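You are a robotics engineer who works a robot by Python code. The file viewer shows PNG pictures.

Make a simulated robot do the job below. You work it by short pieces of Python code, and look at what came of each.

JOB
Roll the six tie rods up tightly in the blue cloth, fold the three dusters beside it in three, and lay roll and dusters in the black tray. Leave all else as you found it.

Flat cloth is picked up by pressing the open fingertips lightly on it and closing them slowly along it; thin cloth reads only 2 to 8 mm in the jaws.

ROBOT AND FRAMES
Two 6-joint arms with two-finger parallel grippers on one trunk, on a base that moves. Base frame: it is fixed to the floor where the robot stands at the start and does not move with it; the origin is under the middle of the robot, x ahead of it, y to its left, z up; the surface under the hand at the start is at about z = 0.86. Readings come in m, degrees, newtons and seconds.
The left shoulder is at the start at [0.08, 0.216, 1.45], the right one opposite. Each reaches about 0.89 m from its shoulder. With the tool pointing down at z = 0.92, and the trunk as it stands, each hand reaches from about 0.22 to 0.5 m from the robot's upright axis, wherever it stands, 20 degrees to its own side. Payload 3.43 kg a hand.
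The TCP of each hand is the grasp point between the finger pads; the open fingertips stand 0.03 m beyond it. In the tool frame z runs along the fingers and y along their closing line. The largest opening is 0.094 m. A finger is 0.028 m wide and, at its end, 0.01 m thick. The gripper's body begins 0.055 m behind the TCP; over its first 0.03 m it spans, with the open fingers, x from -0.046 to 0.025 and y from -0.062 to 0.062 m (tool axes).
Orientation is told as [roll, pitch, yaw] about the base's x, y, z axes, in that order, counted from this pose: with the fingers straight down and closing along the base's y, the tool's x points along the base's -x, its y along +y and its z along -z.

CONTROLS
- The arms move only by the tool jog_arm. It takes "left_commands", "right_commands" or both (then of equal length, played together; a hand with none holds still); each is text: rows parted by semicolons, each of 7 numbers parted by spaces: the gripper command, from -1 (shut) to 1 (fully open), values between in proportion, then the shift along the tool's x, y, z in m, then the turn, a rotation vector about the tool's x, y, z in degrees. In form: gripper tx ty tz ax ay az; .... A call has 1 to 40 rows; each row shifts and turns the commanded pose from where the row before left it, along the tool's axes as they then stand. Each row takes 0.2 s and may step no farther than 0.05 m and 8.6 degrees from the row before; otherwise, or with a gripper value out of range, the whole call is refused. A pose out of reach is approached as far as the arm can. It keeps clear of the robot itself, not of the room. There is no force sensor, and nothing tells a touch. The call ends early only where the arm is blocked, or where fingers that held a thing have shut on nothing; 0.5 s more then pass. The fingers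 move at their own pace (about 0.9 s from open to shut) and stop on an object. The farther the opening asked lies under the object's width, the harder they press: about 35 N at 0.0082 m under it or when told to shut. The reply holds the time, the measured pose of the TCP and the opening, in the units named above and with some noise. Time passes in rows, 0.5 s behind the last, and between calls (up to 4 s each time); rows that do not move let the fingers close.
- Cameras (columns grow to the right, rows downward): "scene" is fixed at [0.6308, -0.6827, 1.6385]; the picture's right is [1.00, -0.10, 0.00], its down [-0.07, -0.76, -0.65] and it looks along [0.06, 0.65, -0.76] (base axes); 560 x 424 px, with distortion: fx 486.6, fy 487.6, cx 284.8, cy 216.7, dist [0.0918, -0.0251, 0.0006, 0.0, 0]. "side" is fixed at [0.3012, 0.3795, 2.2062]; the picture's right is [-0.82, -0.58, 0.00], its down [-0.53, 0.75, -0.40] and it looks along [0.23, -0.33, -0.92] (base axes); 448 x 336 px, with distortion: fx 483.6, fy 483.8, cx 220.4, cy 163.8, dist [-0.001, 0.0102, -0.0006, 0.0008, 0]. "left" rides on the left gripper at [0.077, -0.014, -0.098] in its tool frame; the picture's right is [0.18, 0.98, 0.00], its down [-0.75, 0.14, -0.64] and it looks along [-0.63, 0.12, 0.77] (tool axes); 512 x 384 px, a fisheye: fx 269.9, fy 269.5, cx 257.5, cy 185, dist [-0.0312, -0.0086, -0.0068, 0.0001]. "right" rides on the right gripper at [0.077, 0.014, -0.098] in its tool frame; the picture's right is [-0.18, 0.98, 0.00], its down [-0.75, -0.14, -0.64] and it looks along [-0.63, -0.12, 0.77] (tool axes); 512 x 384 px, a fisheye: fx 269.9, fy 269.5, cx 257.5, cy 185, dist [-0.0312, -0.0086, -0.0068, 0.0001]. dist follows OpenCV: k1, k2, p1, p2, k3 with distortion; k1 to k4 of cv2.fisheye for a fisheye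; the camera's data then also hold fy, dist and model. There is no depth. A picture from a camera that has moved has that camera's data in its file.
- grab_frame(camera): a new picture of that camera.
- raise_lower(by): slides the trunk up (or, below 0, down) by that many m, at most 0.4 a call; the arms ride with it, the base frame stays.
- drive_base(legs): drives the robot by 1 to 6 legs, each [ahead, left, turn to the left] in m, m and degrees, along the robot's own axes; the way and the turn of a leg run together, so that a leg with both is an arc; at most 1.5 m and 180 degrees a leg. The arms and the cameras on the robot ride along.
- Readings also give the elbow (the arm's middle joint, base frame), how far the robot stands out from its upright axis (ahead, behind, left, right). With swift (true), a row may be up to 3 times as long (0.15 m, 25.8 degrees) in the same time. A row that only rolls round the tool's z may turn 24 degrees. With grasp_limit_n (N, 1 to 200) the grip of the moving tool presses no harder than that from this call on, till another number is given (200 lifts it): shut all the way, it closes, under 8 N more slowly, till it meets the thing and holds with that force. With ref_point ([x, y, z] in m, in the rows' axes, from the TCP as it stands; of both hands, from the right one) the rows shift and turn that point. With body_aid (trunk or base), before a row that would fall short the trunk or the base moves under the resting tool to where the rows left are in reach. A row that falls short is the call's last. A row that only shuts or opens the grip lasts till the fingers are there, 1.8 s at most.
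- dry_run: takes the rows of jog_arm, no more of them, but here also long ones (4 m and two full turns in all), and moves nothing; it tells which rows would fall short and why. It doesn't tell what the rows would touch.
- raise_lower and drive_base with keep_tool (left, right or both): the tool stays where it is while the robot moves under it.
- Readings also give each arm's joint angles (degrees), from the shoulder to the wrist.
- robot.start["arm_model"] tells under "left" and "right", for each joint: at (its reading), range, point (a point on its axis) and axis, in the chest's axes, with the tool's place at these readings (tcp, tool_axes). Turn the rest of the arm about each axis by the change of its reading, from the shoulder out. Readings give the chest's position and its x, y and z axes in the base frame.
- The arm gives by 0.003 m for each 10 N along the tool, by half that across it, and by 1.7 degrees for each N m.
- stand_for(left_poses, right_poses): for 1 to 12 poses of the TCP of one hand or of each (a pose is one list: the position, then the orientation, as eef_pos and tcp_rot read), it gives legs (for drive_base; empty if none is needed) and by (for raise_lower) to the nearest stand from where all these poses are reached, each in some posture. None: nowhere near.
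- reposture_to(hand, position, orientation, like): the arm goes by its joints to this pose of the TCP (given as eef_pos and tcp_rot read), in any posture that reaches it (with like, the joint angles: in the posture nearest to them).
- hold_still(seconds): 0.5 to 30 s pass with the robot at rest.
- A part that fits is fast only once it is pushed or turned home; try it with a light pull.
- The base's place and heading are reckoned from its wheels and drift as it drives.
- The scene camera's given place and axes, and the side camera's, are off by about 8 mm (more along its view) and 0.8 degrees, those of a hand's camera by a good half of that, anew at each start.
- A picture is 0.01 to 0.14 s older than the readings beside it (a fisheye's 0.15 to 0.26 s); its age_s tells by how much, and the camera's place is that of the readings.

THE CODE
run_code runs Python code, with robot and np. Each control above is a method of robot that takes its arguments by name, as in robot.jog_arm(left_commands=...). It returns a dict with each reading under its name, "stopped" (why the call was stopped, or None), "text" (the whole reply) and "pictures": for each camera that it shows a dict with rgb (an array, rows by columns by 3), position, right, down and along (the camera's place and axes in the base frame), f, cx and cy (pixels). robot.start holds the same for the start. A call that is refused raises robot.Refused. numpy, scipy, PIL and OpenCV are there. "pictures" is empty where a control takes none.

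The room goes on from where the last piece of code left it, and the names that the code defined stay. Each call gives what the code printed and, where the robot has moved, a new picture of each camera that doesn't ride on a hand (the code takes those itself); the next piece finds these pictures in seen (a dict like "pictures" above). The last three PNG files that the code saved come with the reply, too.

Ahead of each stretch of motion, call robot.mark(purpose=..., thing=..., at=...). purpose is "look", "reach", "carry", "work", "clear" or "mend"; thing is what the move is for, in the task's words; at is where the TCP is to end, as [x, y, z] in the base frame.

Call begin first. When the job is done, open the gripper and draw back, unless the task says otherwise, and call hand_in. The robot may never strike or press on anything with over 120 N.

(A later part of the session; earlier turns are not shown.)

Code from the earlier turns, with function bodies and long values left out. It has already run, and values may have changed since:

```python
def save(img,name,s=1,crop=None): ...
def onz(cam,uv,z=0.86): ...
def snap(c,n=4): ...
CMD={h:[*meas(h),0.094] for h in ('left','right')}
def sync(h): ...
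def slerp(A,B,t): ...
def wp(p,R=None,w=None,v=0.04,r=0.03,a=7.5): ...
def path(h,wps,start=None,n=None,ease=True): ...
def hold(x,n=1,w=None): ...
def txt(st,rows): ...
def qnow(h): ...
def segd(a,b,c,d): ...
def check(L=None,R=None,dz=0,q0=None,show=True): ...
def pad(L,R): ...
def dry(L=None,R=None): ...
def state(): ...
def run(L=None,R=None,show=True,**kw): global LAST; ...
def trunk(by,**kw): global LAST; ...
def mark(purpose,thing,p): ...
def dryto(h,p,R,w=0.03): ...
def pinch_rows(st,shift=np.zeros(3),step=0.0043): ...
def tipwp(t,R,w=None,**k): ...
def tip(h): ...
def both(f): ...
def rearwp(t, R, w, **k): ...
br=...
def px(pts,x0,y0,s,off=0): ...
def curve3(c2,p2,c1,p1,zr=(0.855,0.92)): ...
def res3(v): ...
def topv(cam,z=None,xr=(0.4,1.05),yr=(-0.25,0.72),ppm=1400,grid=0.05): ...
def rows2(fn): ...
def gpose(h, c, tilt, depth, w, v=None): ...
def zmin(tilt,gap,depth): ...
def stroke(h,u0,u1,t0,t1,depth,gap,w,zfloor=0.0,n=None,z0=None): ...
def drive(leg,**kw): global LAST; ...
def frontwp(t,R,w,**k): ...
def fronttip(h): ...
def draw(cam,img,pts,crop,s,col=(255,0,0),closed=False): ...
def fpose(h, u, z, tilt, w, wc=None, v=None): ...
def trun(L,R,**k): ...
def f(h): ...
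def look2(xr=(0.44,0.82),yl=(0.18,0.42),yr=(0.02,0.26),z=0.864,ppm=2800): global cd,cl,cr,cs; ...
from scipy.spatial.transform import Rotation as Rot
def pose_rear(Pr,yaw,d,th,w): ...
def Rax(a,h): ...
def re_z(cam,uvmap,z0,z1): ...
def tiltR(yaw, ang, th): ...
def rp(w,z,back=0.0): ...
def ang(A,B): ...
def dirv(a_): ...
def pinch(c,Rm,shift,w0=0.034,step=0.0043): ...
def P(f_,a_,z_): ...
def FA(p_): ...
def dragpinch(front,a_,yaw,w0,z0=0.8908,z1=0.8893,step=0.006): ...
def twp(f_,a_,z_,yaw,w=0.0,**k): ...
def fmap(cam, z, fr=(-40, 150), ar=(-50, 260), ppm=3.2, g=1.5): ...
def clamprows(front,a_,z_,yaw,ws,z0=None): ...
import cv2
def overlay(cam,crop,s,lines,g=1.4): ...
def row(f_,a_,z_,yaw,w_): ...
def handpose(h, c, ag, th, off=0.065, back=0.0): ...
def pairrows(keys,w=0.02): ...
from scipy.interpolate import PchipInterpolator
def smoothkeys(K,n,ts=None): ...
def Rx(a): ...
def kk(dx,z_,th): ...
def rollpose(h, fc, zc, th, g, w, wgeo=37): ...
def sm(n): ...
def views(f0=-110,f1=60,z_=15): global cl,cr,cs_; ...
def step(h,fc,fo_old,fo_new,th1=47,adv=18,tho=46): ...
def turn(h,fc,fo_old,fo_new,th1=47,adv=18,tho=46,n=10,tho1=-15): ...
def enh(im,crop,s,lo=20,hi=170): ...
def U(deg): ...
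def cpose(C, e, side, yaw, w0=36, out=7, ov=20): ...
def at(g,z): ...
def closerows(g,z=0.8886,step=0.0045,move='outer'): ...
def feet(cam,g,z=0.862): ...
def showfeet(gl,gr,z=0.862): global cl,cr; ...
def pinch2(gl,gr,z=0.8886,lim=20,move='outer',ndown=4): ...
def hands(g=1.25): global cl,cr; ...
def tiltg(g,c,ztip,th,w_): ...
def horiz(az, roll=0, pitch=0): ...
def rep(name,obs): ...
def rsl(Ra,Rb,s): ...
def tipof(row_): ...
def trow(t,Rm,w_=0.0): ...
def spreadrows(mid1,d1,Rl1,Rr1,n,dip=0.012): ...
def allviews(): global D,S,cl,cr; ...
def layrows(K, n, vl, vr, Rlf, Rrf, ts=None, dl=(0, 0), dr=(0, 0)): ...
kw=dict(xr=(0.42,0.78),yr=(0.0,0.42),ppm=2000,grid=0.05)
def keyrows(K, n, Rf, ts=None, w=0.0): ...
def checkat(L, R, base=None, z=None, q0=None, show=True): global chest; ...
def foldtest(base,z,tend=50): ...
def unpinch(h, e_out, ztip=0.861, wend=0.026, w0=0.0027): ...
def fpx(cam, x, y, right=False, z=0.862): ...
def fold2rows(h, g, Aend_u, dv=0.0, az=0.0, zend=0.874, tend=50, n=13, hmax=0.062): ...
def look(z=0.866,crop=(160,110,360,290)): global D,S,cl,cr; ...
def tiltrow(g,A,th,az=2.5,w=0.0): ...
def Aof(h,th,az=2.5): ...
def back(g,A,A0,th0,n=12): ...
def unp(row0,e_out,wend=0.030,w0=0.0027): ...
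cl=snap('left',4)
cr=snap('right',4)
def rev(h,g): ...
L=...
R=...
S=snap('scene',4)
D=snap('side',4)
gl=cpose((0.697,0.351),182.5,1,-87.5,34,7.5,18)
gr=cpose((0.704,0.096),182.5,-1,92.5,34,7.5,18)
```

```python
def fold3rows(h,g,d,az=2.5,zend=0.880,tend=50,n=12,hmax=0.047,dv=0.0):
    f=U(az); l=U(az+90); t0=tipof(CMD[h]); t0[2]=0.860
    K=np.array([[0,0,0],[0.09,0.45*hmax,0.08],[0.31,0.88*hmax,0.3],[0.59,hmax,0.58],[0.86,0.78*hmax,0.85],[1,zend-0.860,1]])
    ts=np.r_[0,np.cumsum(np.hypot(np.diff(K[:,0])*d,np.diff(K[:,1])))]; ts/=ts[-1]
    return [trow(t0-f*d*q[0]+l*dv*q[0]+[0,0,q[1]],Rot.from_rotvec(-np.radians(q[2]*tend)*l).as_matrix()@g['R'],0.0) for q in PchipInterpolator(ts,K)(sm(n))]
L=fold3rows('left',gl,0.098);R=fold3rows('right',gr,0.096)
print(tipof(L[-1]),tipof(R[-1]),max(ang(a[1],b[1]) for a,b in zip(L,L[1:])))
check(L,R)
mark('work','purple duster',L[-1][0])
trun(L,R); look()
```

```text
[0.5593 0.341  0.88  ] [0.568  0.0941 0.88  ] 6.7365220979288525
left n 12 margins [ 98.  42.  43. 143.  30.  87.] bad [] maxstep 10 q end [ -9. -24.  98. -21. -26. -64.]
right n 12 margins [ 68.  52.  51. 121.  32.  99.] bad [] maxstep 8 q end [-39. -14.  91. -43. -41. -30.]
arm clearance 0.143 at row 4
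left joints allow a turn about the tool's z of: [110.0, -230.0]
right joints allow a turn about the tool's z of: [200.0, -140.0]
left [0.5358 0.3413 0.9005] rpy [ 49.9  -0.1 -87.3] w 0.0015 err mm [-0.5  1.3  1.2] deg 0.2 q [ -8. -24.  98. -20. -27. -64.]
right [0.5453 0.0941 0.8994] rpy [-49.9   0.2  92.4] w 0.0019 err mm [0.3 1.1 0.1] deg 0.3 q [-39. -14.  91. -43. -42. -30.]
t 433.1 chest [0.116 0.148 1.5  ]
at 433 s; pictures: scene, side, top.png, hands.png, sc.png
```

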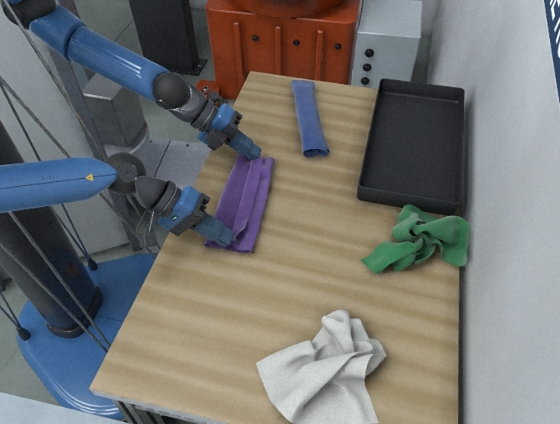

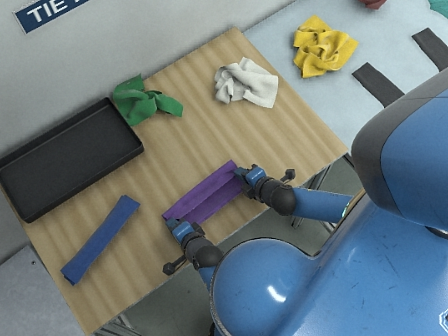

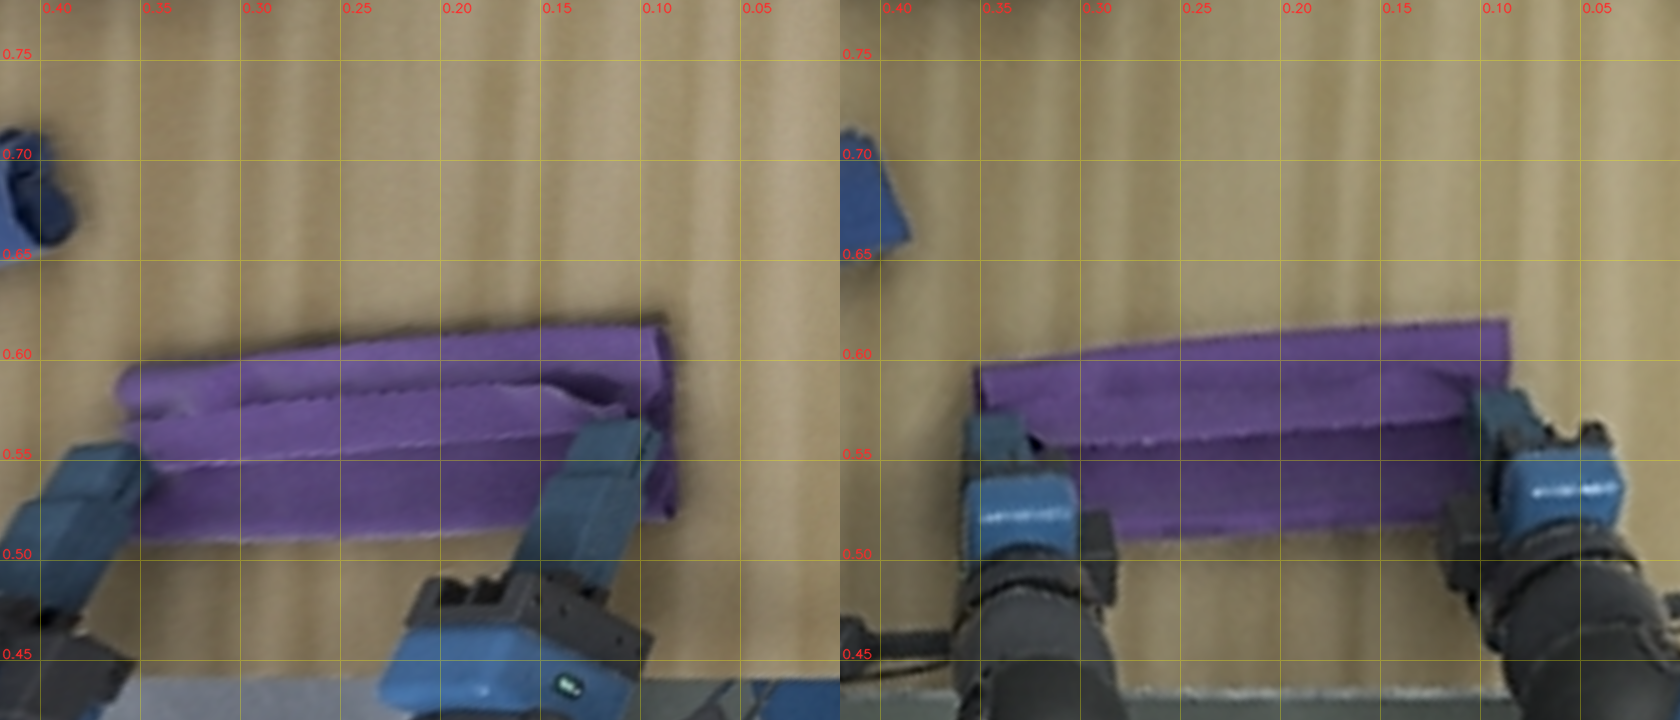

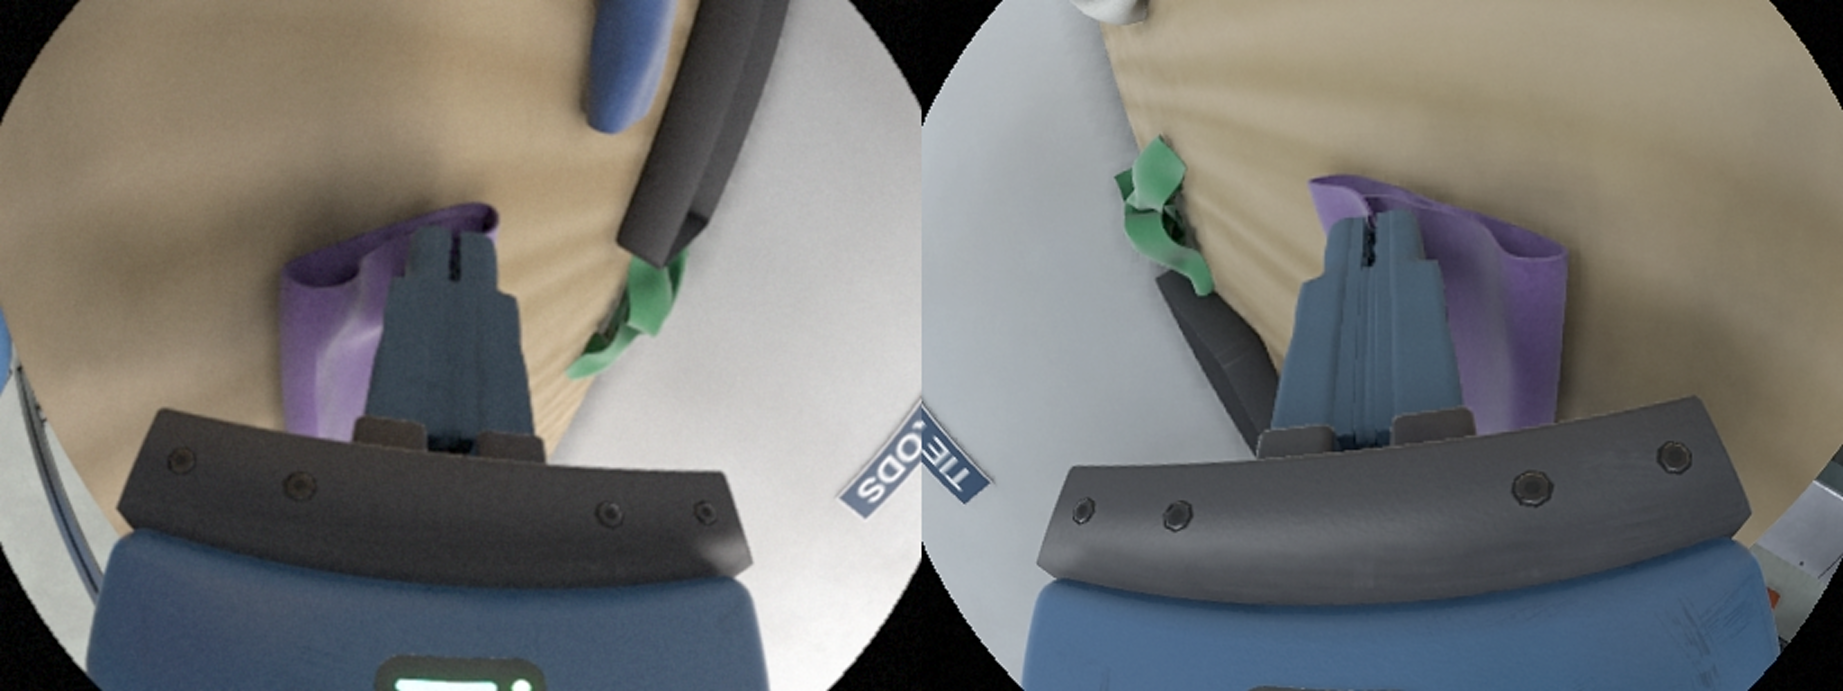

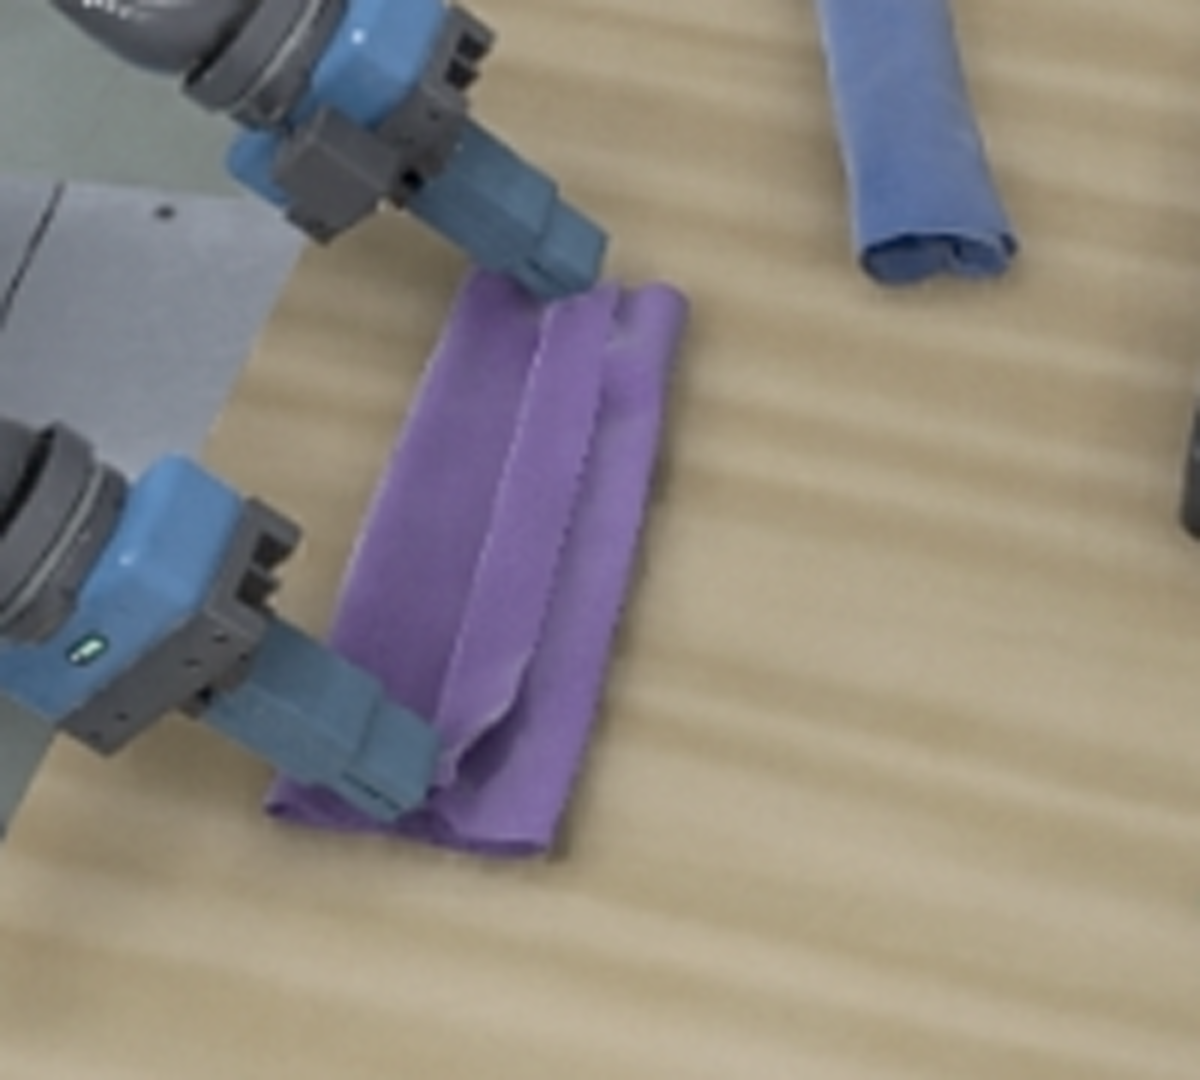

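```python
def release_tilt(h,az=2.5,w=0.016):
    t=tipof(CMD[h]); Rm=CMD[h][1]; z=Rm[:,2]; up=np.cross(z,U(az+90)); up=up if up[2]>0 else -up
    rows=[trow(t,Rm,0.013),trow(t+0.002*up,Rm,w),trow(t+0.006*up-0.004*U(az),Rm,w)]
    for d,dz in ((0.012,0.001),(0.026,0.005),(0.042,0.014),(0.056,0.030),(0.064,0.05)):
        rows.append(trow(t+0.007*up-d*U(az)+[0,0,dz],Rm,w))
    return rows
L=release_tilt('left');R=release_tilt('right')
check(L,R)
mark('clear','purple duster',L[-1][0])
trun(L,R); look()
```

```text
left n 8 margins [ 93.  31.  33. 139.  82. 108.] bad [] maxstep 5 q end [-14. -35. 114. -25. -33. -57.]
right n 8 margins [ 58.  43.  39. 120.  61. 141.] bad [] maxstep 5 q end [-49. -23. 108. -43. -54. -28.]
arm clearance 0.143 at row 1
left joints allow a turn about the tool's z of: [110.0, -230.0]
right joints allow a turn about the tool's z of: [200.0, -140.0]
left [0.4768 0.3388 0.9555] rpy [ 49.8  -0.1 -87.3] w 0.016 err mm [-0.1  1.5  0.9] deg 0.3 q [-14. -35. 115. -24. -33. -58.]
right [0.4864 0.0917 0.9542] rpy [-49.7   0.2  92.4] w 0.016 err mm [ 0.8  1.3 -0.4] deg 0.4 q [-49. -23. 108. -43. -54. -28.]
t 435.8 chest [0.116 0.149 1.5  ]
at 436 s; pictures: scene, side, top.png, hands.png, sc.png
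```

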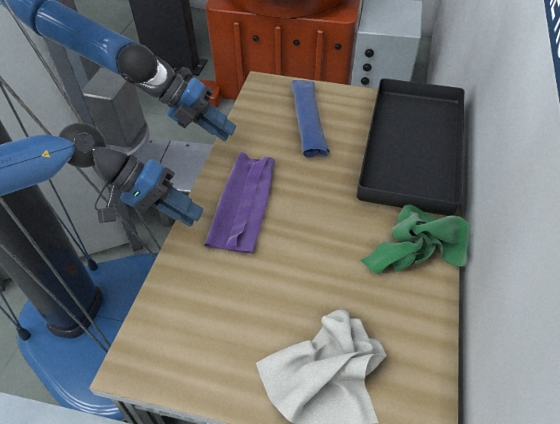

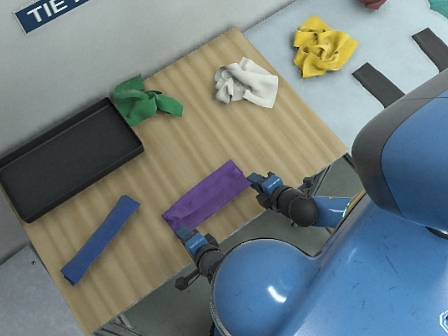

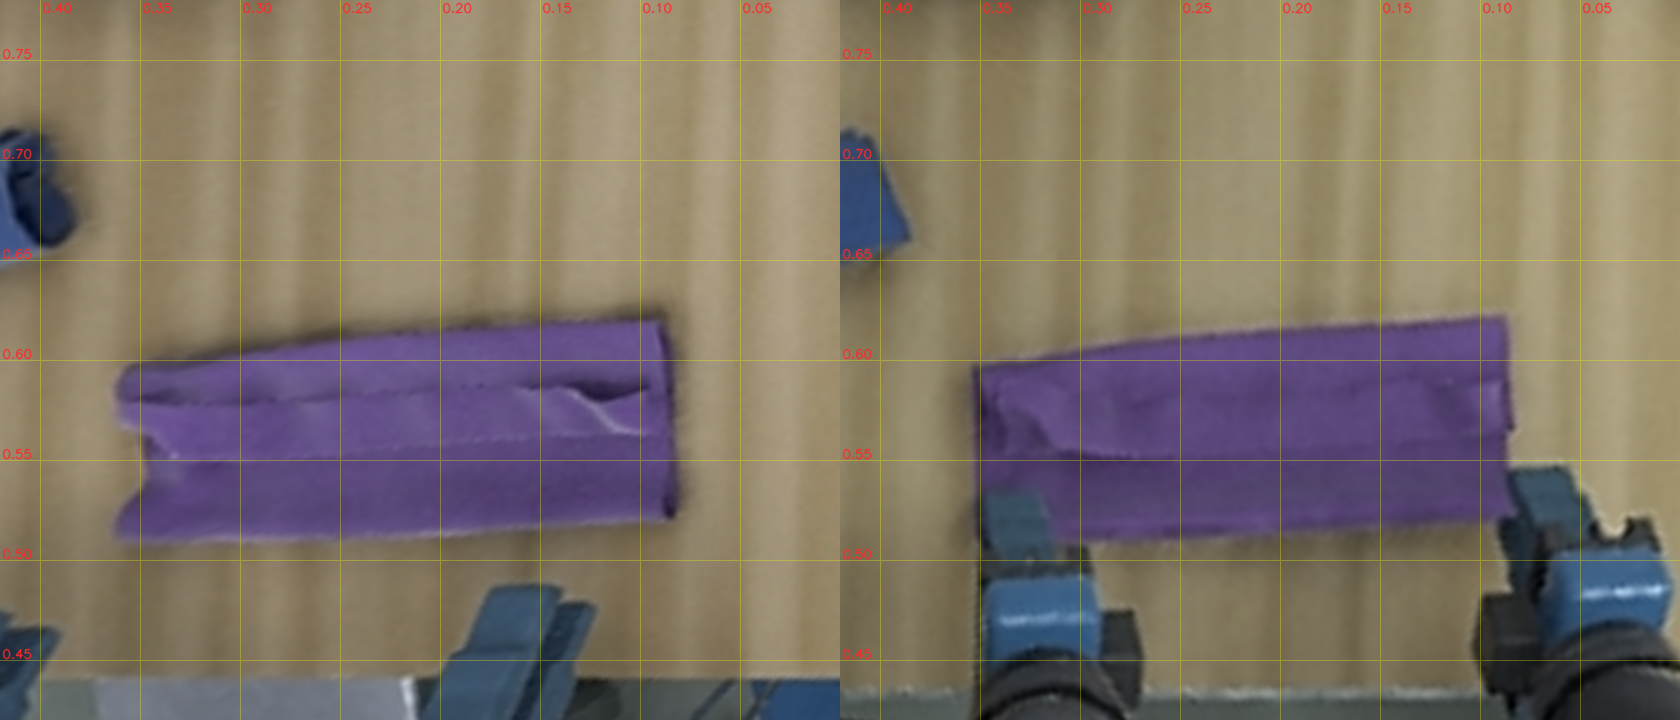

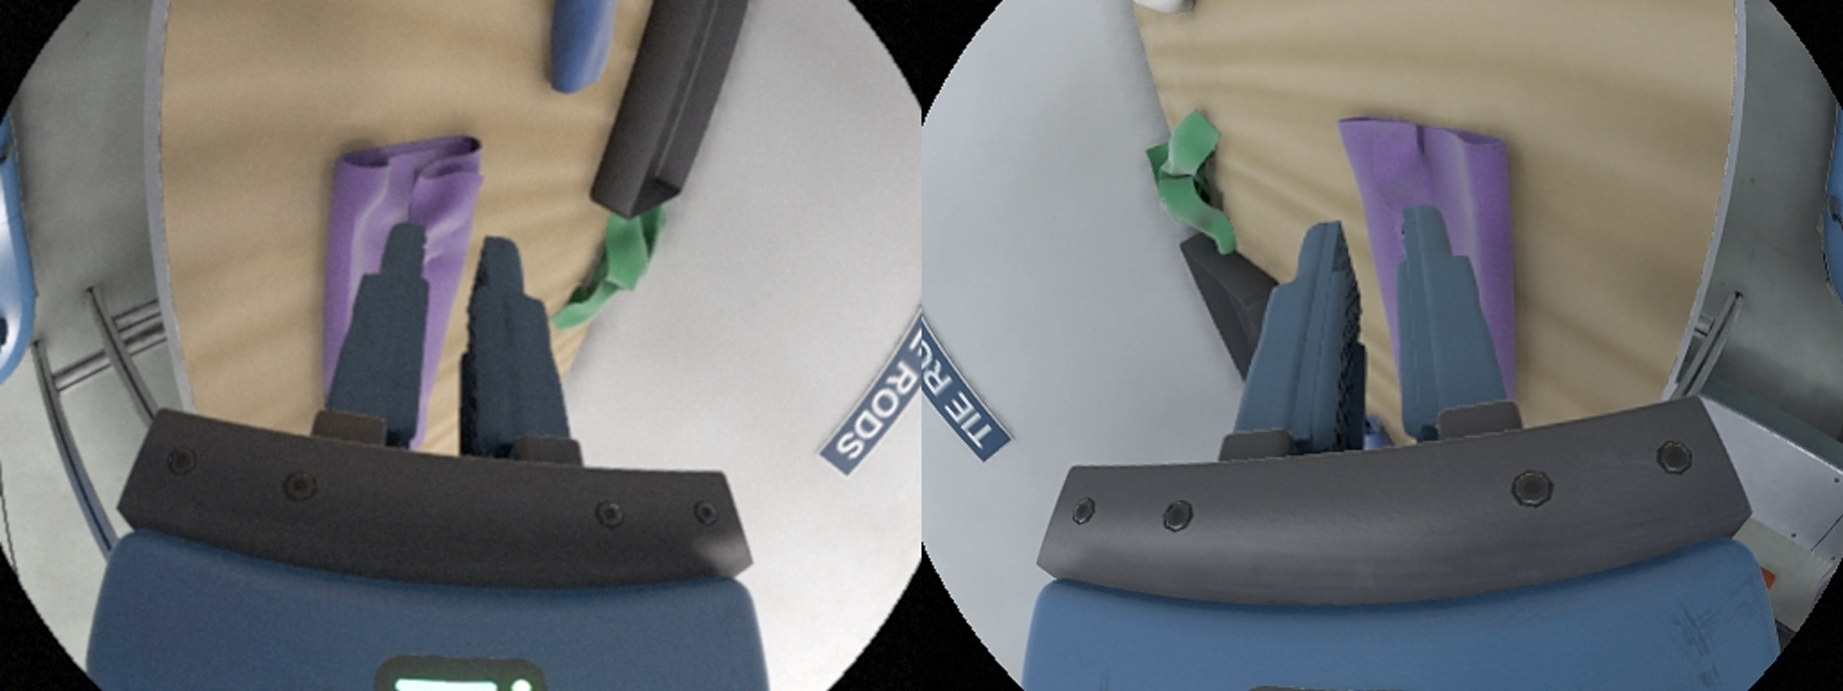

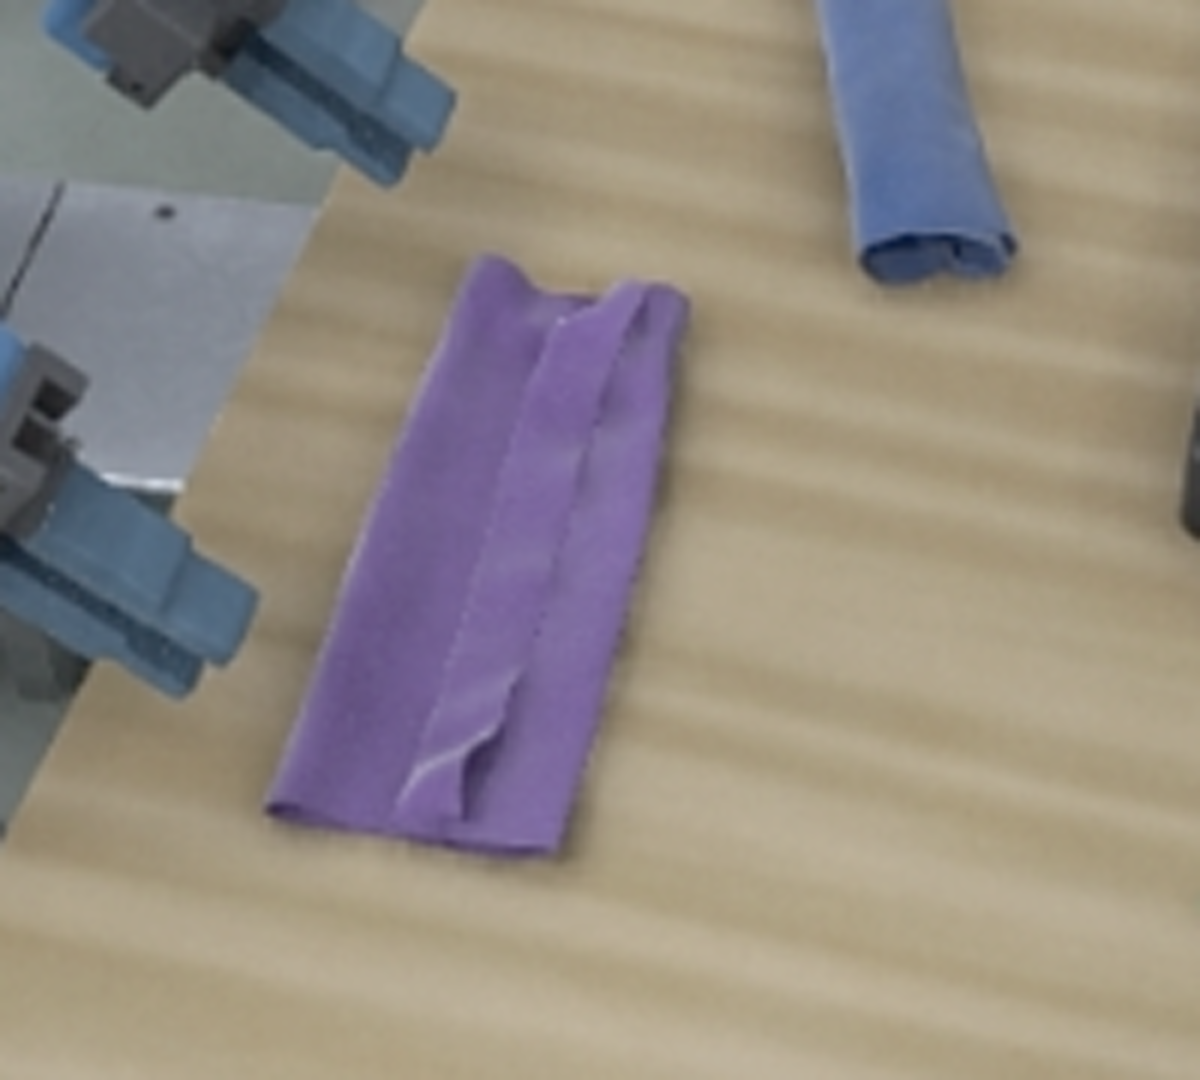

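```python
cl=snap('left',4); cr=snap('right',4); S=snap('scene',6); D=snap('side',6)
a=cv2.resize(br(cl['rgb'],1.5)[60:180,170:290],None,fx=7.5,fy=7.5,interpolation=cv2.INTER_CUBIC)
b=cv2.resize(br(cr['rgb'],1.7)[50:170,220:340],None,fx=7.5,fy=7.5,interpolation=cv2.INTER_CUBIC)
save(np.hstack([a,b]),'hands.png')
a=cv2.resize(br(S['rgb'],1.5)[205:265,198:268],None,fx=13,fy=13,interpolation=cv2.INTER_CUBIC)
b=cv2.resize(br(S['rgb'],1.5)[140:200,220:290],None,fx=13,fy=13,interpolation=cv2.INTER_CUBIC)
save(np.hstack([a,b]),'sc.png')
save(br(D['rgb'],1.7),'d.png',11,(150,150,270,245))
```

```text
at 436 s; pictures: hands.png, sc.png, d.png
```

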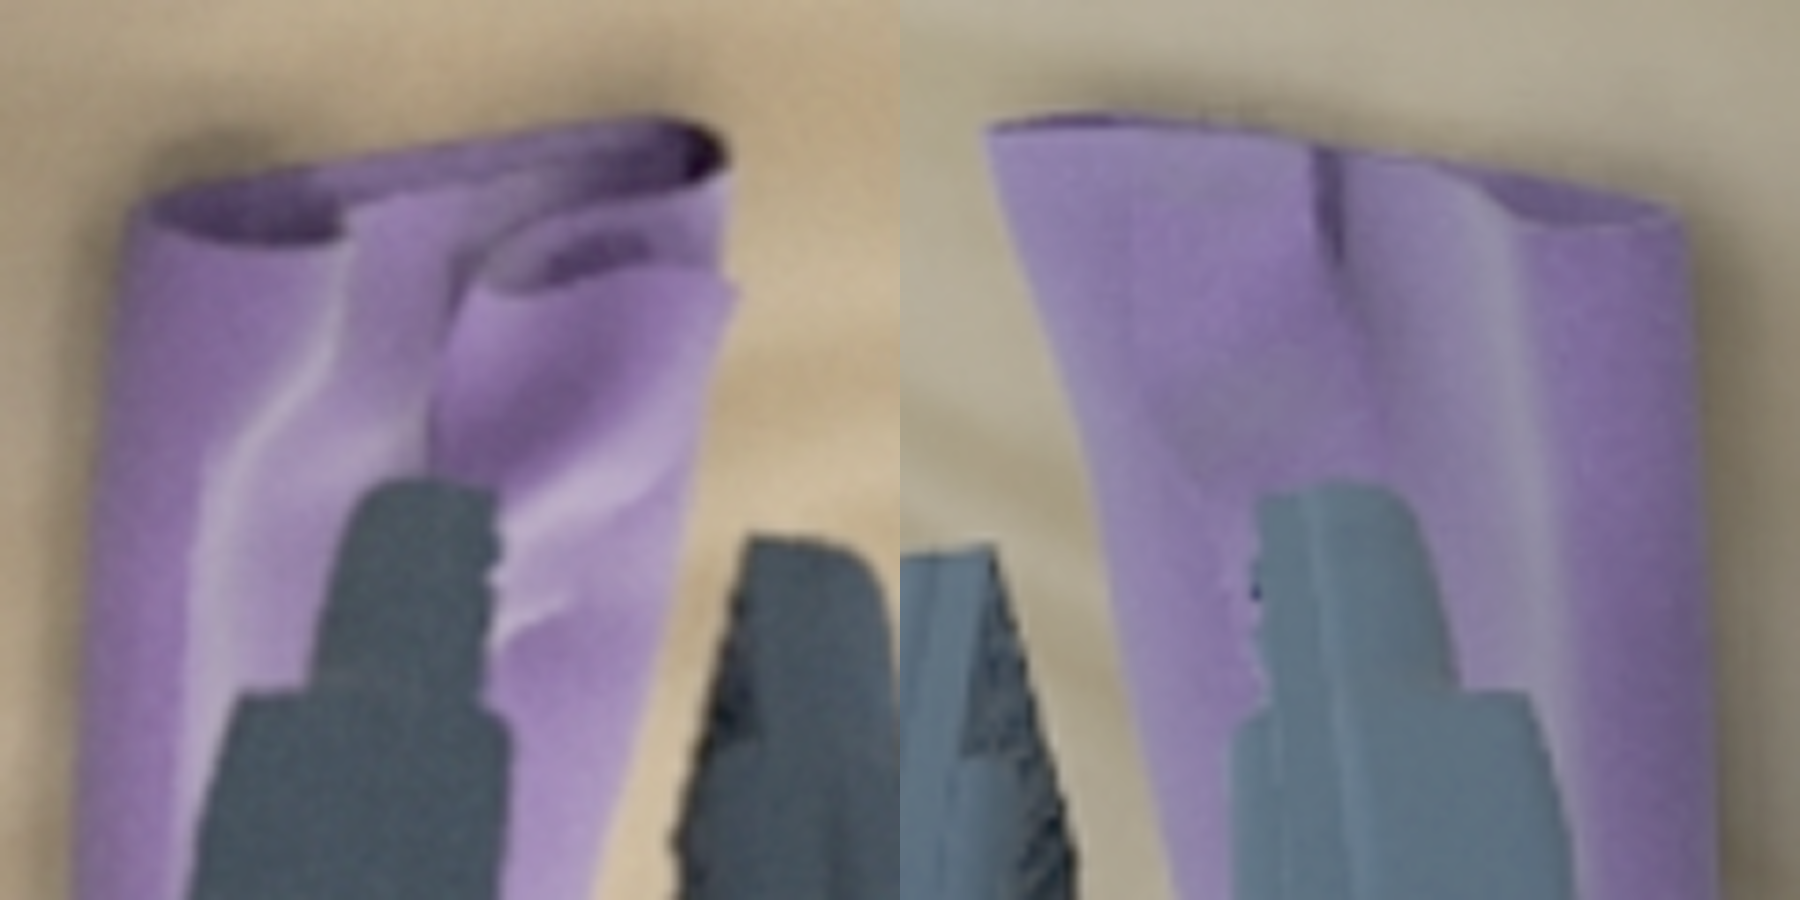

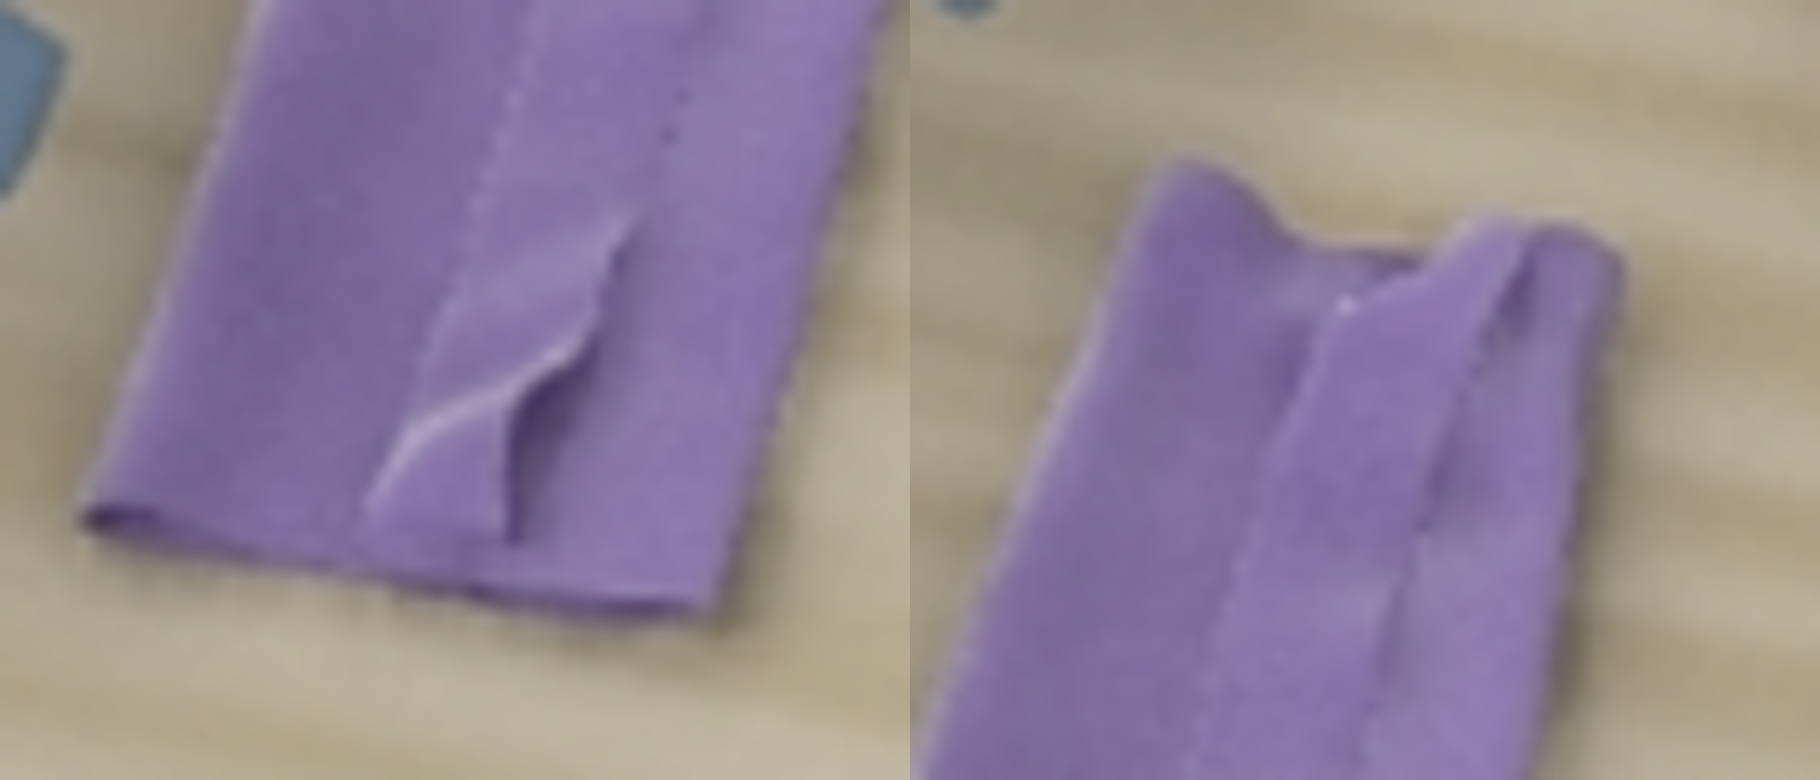

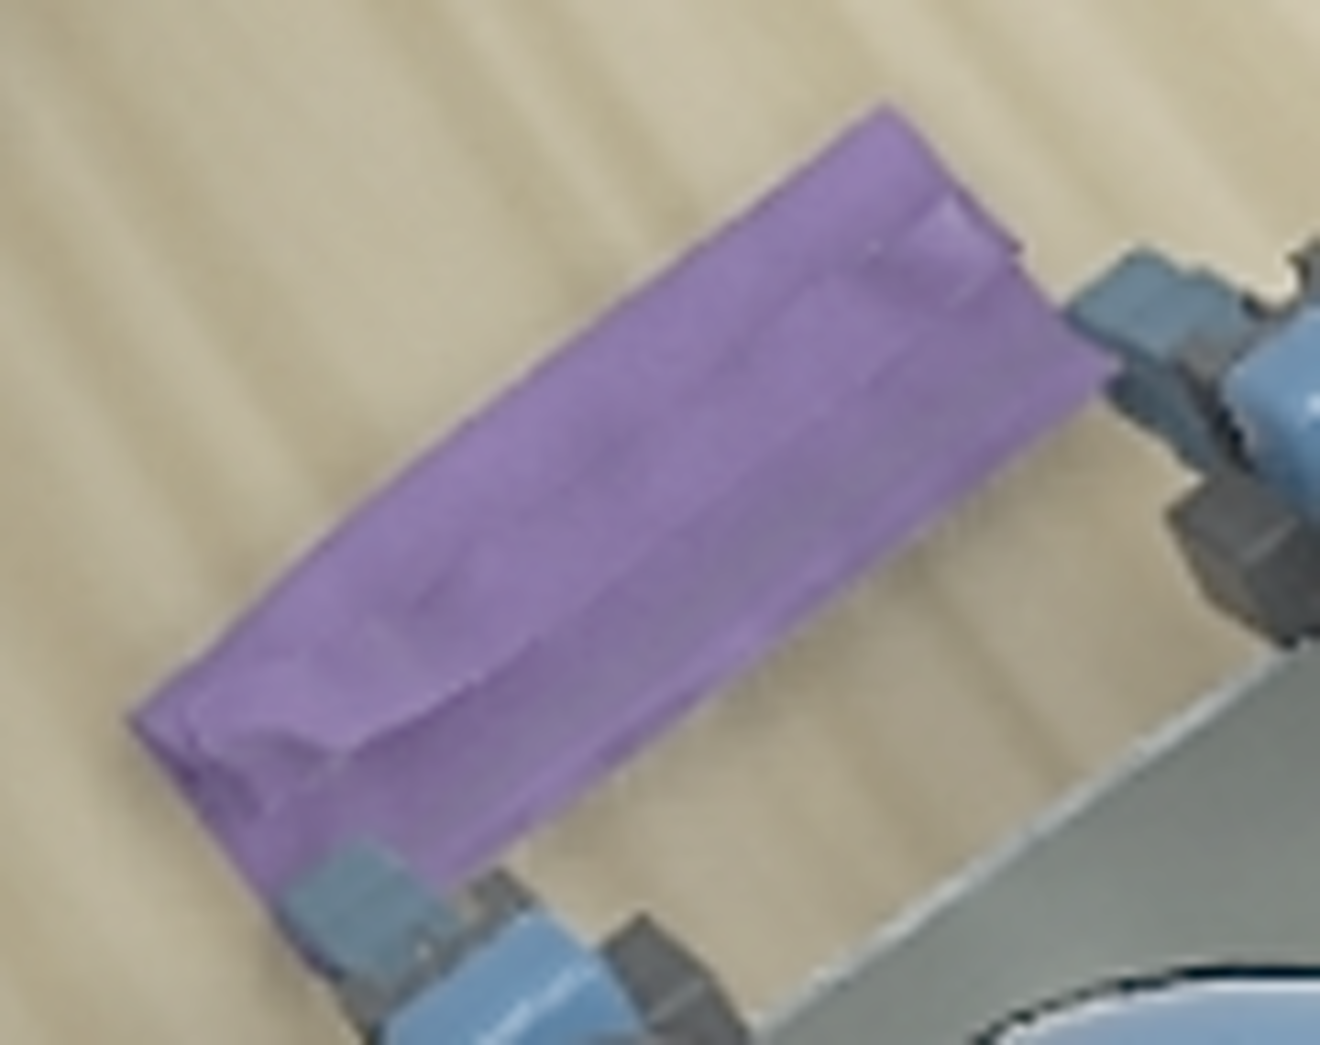

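```python
T0=np.array([0.57,0.2,0.86])
def sp(x,y,x0,y0,s): return np.array([x/s+x0-0.5,y/s+y0-0.5])
Sx=lambda x,y: sp(x,y,198,205,13)-[2.0,0]
Sx2=lambda x,y: sp(x-910,y,220,140,13)-[2.0,0]
Dx=lambda x,y: sp(x,y,150,150,11)
CLx=lambda x,y: sp(x,y,170,60,7.5); CRx=lambda x,y: sp(x-900,y,220,50,7.5)
rep('R far fold end',[(S,Sx(712,603)),(D,Dx(885,100)),(cr,CRx(988,128))])
rep('R near fold end',[(S,Sx(85,518)),(cr,CRx(1678,218))])
rep('R corner',[(S,Sx(515,543)),(D,Dx(950,197))])
rep('R crease end',[(S,Sx(355,540)),(D,Dx(1020,247)),(cr,CRx(1312,150))])
rep('R ridge',[(S,Sx(530,380)),(D,Dx(890,240))])
rep('L corner',[(S,Sx2(1535,228)),(cl,CLx(738,288))])
rep('L corner',[(S,Sx2(1535,228)),(cl,CLx(738,288)),(D,Dx(190,738))])
rep('L far fold end',[(S,Sx2(1622,265)),(cl,CLx(728,160)),(D,Dx(125,718))])
rep('L fb loop',[(S,Sx2(1345,305)),(cl,CLx(478,275))])
rep('L near fold',[(S,Sx2(1150,185)),(cl,CLx(135,212))])
for x,y in ((515,543),(530,380),(590,345),(635,215),(670,130),(685,95)):
    print('edge R',x,y,[onz(S,Sx(x,y),z).round(3) for z in (0.868,0.878)])
for x,y in ((1535,228),(1490,315),(1440,460),(1400,570),(1370,720)):
    print('edge L',x,y,[onz(S,Sx2(x,y),z).round(3) for z in (0.868,0.878)])
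```

```text
R far fold end [0.619 0.087 0.87 ] dist 0.123 [array([0.9, 0.3]), array([0.7, 0.3]), array([-0.4,  1.6])]
R near fold end [0.518 0.083 0.867] dist 0.129 [array([-0.1,  0.3]), array([-0.4,  0.8])]
R corner [0.586 0.091 0.872] dist 0.11 [array([ 0.6, -0.2]), array([0.4, 0.2])]
R crease end [0.563 0.084 0.871] dist 0.116 [array([0.5, 1. ]), array([0.6, 0.4]), array([-1.8,  3. ])]
R ridge [0.582 0.115 0.882] dist 0.089 [array([ 0.6, -0.2]), array([0.4, 0.2])]
L corner [0.581 0.338 0.886] dist 0.141 [array([-0.1,  0.1]), array([ 0.3, -0.1])]
L corner [0.579 0.341 0.885] dist 0.144 [array([-0.7, -0.7]), array([-1.4, -3.5]), array([ 0.5, -1.3])]
L far fold end [0.595 0.35  0.871] dist 0.153 [array([ 0.3, -0.5]), array([ 0.4, -2.9]), array([ 1.3, -0.4])]
L fb loop [0.551 0.334 0.869] dist 0.136 [array([ 1.6, -1.2]), array([-4.7,  3. ])]
L near fold [0.506 0.351 0.869] dist 0.164 [array([ 0.1, -0. ]), array([-0.3,  0.2])]
edge R 515 543 [array([0.584, 0.093, 0.868]), array([0.587, 0.086, 0.878])]
edge R 530 380 [array([0.577, 0.124, 0.868]), array([0.58 , 0.117, 0.878])]
edge R 590 345 [array([0.584, 0.133, 0.868]), array([0.587, 0.126, 0.878])]
edge R 635 215 [array([0.583, 0.16 , 0.868]), array([0.586, 0.152, 0.878])]
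edge R 670 130 [array([0.583, 0.179, 0.868]), array([0.586, 0.171, 0.878])]
edge R 685 95 [array([0.584, 0.186, 0.868]), array([0.587, 0.178, 0.878])]
edge L 1535 228 [array([0.576, 0.357, 0.868]), array([0.579, 0.347, 0.878])]
edge L 1490 315 [array([0.574, 0.334, 0.868]), array([0.577, 0.324, 0.878])]
edge L 1440 460 [array([0.575, 0.297, 0.868]), array([0.578, 0.287, 0.878])]
edge L 1400 570 [array([0.575, 0.27 , 0.868]), array([0.578, 0.261, 0.878])]
edge L 1370 720 [array([0.58 , 0.235, 0.868]), array([0.583, 0.227, 0.878])]
at 436 s; pictures: none, as the robot has not moved
```

```python
def hookrow(g,F,th,w=0.05,az=2.5):
    f=U(az); l=U(az+90); t=np.radians(th); Rm=Rot.from_rotvec(-t*l).as_matrix()@g['R']
    return trow(np.array(F,float)-w/2*(f*np.cos(t)+np.array([0,0,np.sin(t)])),Rm,w)
Fl=np.array([0.590,0.331,0.878]); Fr=np.array([0.593,0.113,0.874])
hl=hookrow(gl,Fl+[0.006,0,0.022],-18); hr=hookrow(gr,Fr+[0.006,0,0.024],-18)
L=path('left',[wp(*hl,a=8.2)]);R=path('right',[wp(*hr,a=8.2)])
print([round(min(tipof(r)[2] for r in X),3) for X in (L,R)])
check(L,R)
mark('mend','purple duster',hookrow(gl,Fl,-18)[0])
run(L,R)
cl0,cr0=cl,cr
def hz(s=4.2):
    global cl,cr
    cl=snap('left',3); cr=snap('right',3)
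    save(np.hstack([cv2.resize(br(c['rgb'],g_)[40:240,150:370],None,fx=s,fy=s,interpolation=cv2.INTER_CUBIC) for c,g_ in ((cl,1.5),(cr,1.7))]),'hands.png')
hz()
```

```text
[np.float64(0.908), np.float64(0.906)]
left n 10 margins [ 94.  33.  31. 145.   5.  89.] bad [] maxstep 11 q end [  -3.   15.   77.    2. -110.  -83.]
right n 10 margins [ 61.  44.  38. 127.  10. 102.] bad [] maxstep 11 q end [ -23.   23.   65.    6. -105.  -70.]
arm clearance 0.114 at row 9
left joints allow a turn about the tool's z of: [80.0, -250.0]
right joints allow a turn about the tool's z of: [240.0, -100.0]
left [0.5813 0.3317 0.9372] rpy [-18.   -0.2 -87.5] w 0.0505 err mm [-0.2  1.4  0.9] deg 0.2 q [  -3.   15.   77.    2. -110.  -84.]
right [0.5854 0.1132 0.9338] rpy [18.2  0.2 92.5] w 0.0509 err mm [ 0.9  0.8 -0.5] deg 0.3 q [ -23.   23.   64.    6. -104.  -70.]
t 438.7 chest [0.116 0.149 1.5  ]
at 439 s; pictures: scene, side, hands.png
```

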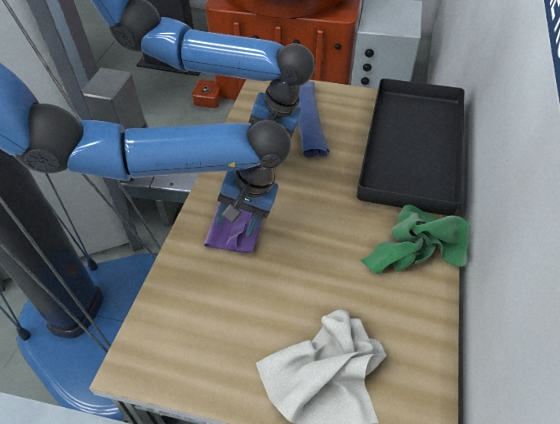

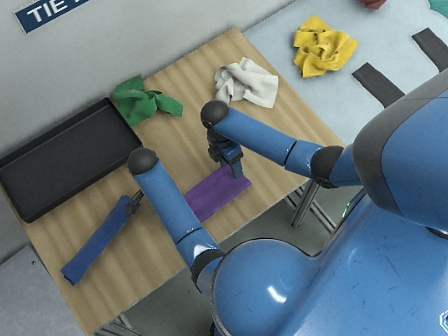

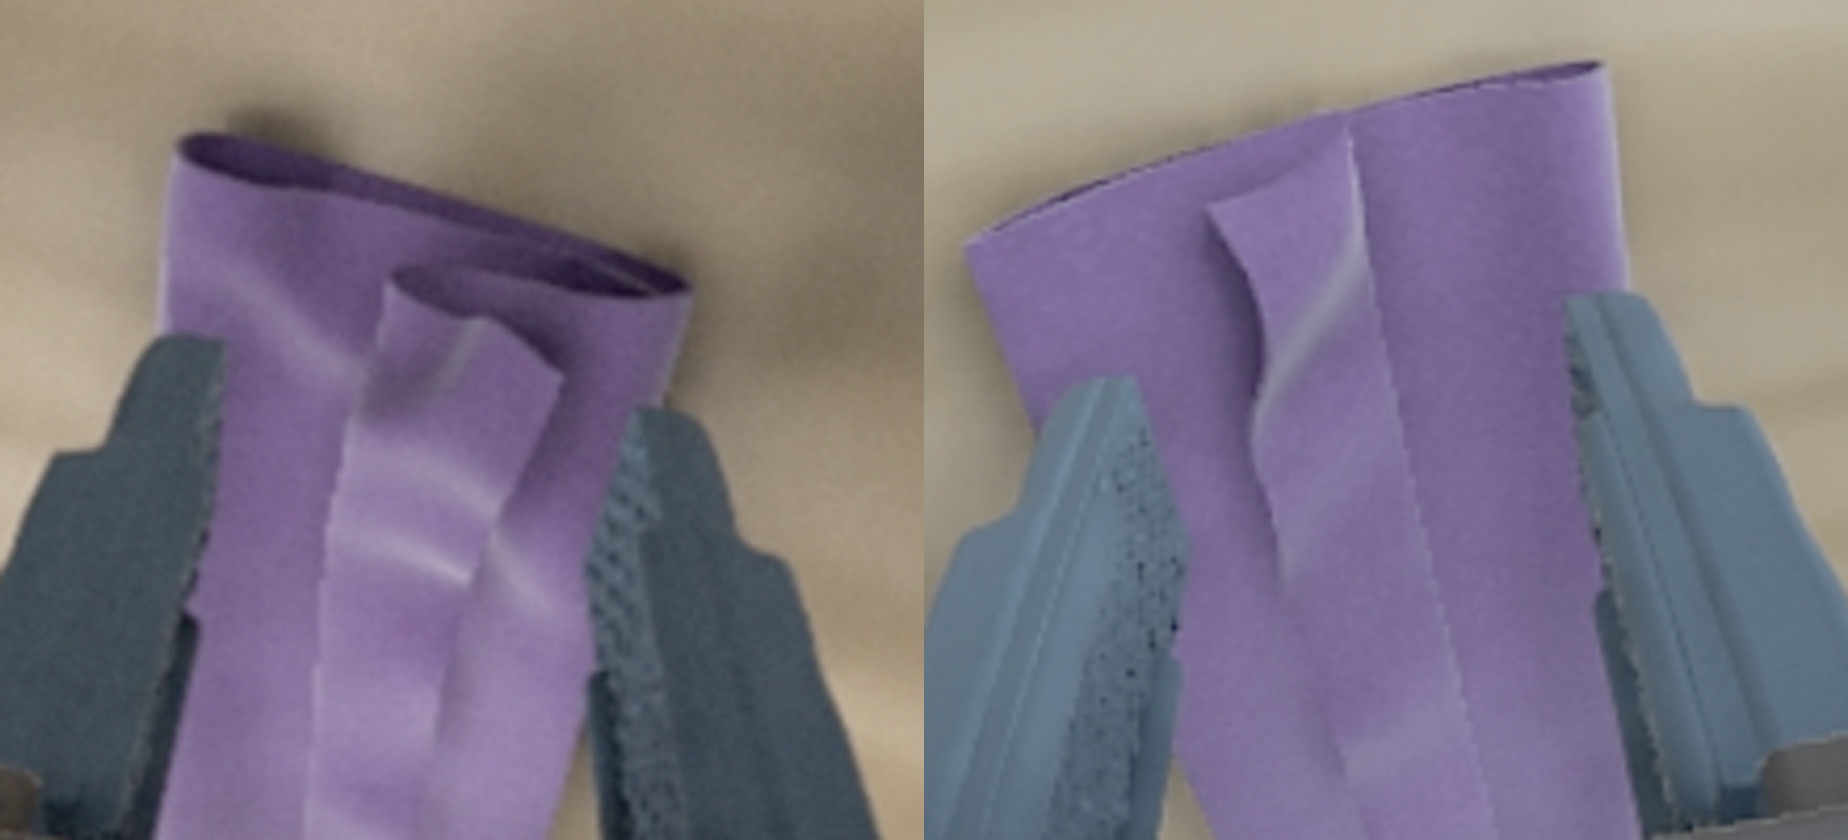

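```python
HL=lambda x,y: sp(x,y,150,40,4.2); HR=lambda x,y: sp(x-924,y,150,40,4.2)
rep('L corner',[(cl,HL(561,374)),(cl0,CLx(738,288))])
rep('L corner+S',[(cl,HL(561,374)),(cl0,CLx(738,288)),(S,Sx2(1535,228))])
rep('L crease end',[(cl,HL(387,280)),(cl0,CLx(478,275))])
rep('L far fold',[(cl,HL(692,291)),(cl0,CLx(728,160))])
rep('R corner',[(cr,HR(1207,209)),(S,Sx(515,543)),(D,Dx(950,197))])
rep('R crease',[(cr,HR(1350,115)),(cr0,CRx(1312,150))])
rep('R far fold',[(cr,HR(966,243)),(cr0,CRx(988,128))])
rep('R ridge',[(cr,HR(1257,425)),(S,Sx(530,380)),(D,Dx(890,240))])
rep('R ridge',[(cr,HR(1257,425)),(S,Sx(560,360))])
print('L edge',[onz(cl,HL(*p),z).round(3) for p,z in (((495,520),0.876),((470,583),0.872),((440,700),0.869))])
print('R edge',[onz(cr,HR(*p),z).round(3) for p,z in (((1283,590),0.869),((1345,760),0.868))])
print('crease',[onz(cr,HR(*p),0.869).round(3) for p in ((1380,350),(1450,640),(1495,830))],[onz(cl,HL(*p),0.869).round(3) for p in ((345,440),(315,680),(305,830))])
```

```text
L corner [0.584 0.337 0.884] dist 0.139 [array([-0.2,  0.4]), array([-0. , -0.3])]
L corner+S [0.583 0.338 0.886] dist 0.141 [array([-3. , -0.7]), array([ 0.9, -0.3]), array([0.5, 0.4])]
L crease end [0.552 0.337 0.872] dist 0.139 [array([ 0.4, -1. ]), array([0.1, 0.9])]
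L far fold [0.598 0.348 0.868] dist 0.151 [array([-1.3,  2.9]), array([-0. , -2.2])]
R corner [0.586 0.091 0.872] dist 0.11 [array([-0.1, -0.1]), array([ 0.6, -0.2]), array([0.4, 0.2])]
R crease [0.563 0.083 0.868] dist 0.117 [array([-0.4, -1. ]), array([0. , 0.8])]
R far fold [0.62  0.086 0.869] dist 0.124 [array([-0.1, -0.3]), array([0. , 0.2])]
R ridge [0.584 0.116 0.884] dist 0.088 [array([ 4.3, -8.1]), array([ 1.6, -1.3]), array([-0.4, -0.1])]
R ridge [0.586 0.12  0.883] dist 0.085 [array([ 1.7, -2.9]), array([ 0.8, -0.5])]
L edge [array([0.581, 0.302, 0.876]), array([0.579, 0.284, 0.872]), array([0.58 , 0.251, 0.869])]
R edge [array([0.588, 0.161, 0.869]), array([0.584, 0.207, 0.868])]
crease [array([0.564, 0.122, 0.869]), array([0.559, 0.184, 0.869]), array([0.555, 0.243, 0.869])] [array([0.55 , 0.302, 0.869]), array([0.554, 0.242, 0.869]), array([0.558, 0.191, 0.869])]
at 439 s; pictures: none, as the robot has not moved
```

```python
KL=np.array([[0.596,0.331,0.900,-18],[0.592,0.328,0.880,-18],[0.589,0.327,0.875,-18],[0.583,0.327,0.876,-18],[0.572,0.327,0.883,-16],[0.557,0.326,0.886,-11],[0.541,0.325,0.882,-5],[0.529,0.324,0.877,0]])
KR=np.array([[0.599,0.113,0.898,-18],[0.595,0.112,0.878,-18],[0.592,0.112,0.873,-18],[0.586,0.112,0.8735,-18],[0.577,0.112,0.879,-16],[0.566,0.112,0.883,-11],[0.552,0.112,0.881,-5],[0.540,0.112,0.876,0]])
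ts=[0,2,3,4,6,8,10,12]; tt=np.arange(1,13)
L=[hookrow(gl,q[:3],q[3]) for q in PchipInterpolator(ts,KL)(tt)]
R=[hookrow(gr,q[:3],q[3]) for q in PchipInterpolator(ts,KR)(tt)]
check(L,R)
mark('work','purple duster',L[-1][0])
run(L,R); look(0.868)
```

```text
left n 12 margins [100.  59.  47. 162.   8.  89.] bad [] maxstep 4 q end [ -7.  -7. 100.  -0. -92. -80.]
right n 12 margins [ 77.  68.  57. 158.  13. 102.] bad [] maxstep 4 q end [-30.   2.  90.   0. -92. -63.]
arm clearance 0.108 at row 11
left joints allow a turn about the tool's z of: [90.0, -250.0]
right joints allow a turn about the tool's z of: [230.0, -100.0]
left [0.5034 0.3241 0.9087] rpy [ -0.1  -0.1 -87.5] w 0.0505 err mm [-0.6  1.2  1.7] deg 0.1 q [ -6.  -7. 100.   0. -93. -80.]
right [0.5155 0.1122 0.9064] rpy [ 0.1  0.1 92.4] w 0.0509 err mm [0.5 1.3 0.4] deg 0.2 q [-30.   2.  89.   0. -92. -63.]
t 441.5 chest [0.115 0.148 1.5  ]
at 442 s; pictures: scene, side, top.png, hands.png, sc.png
```

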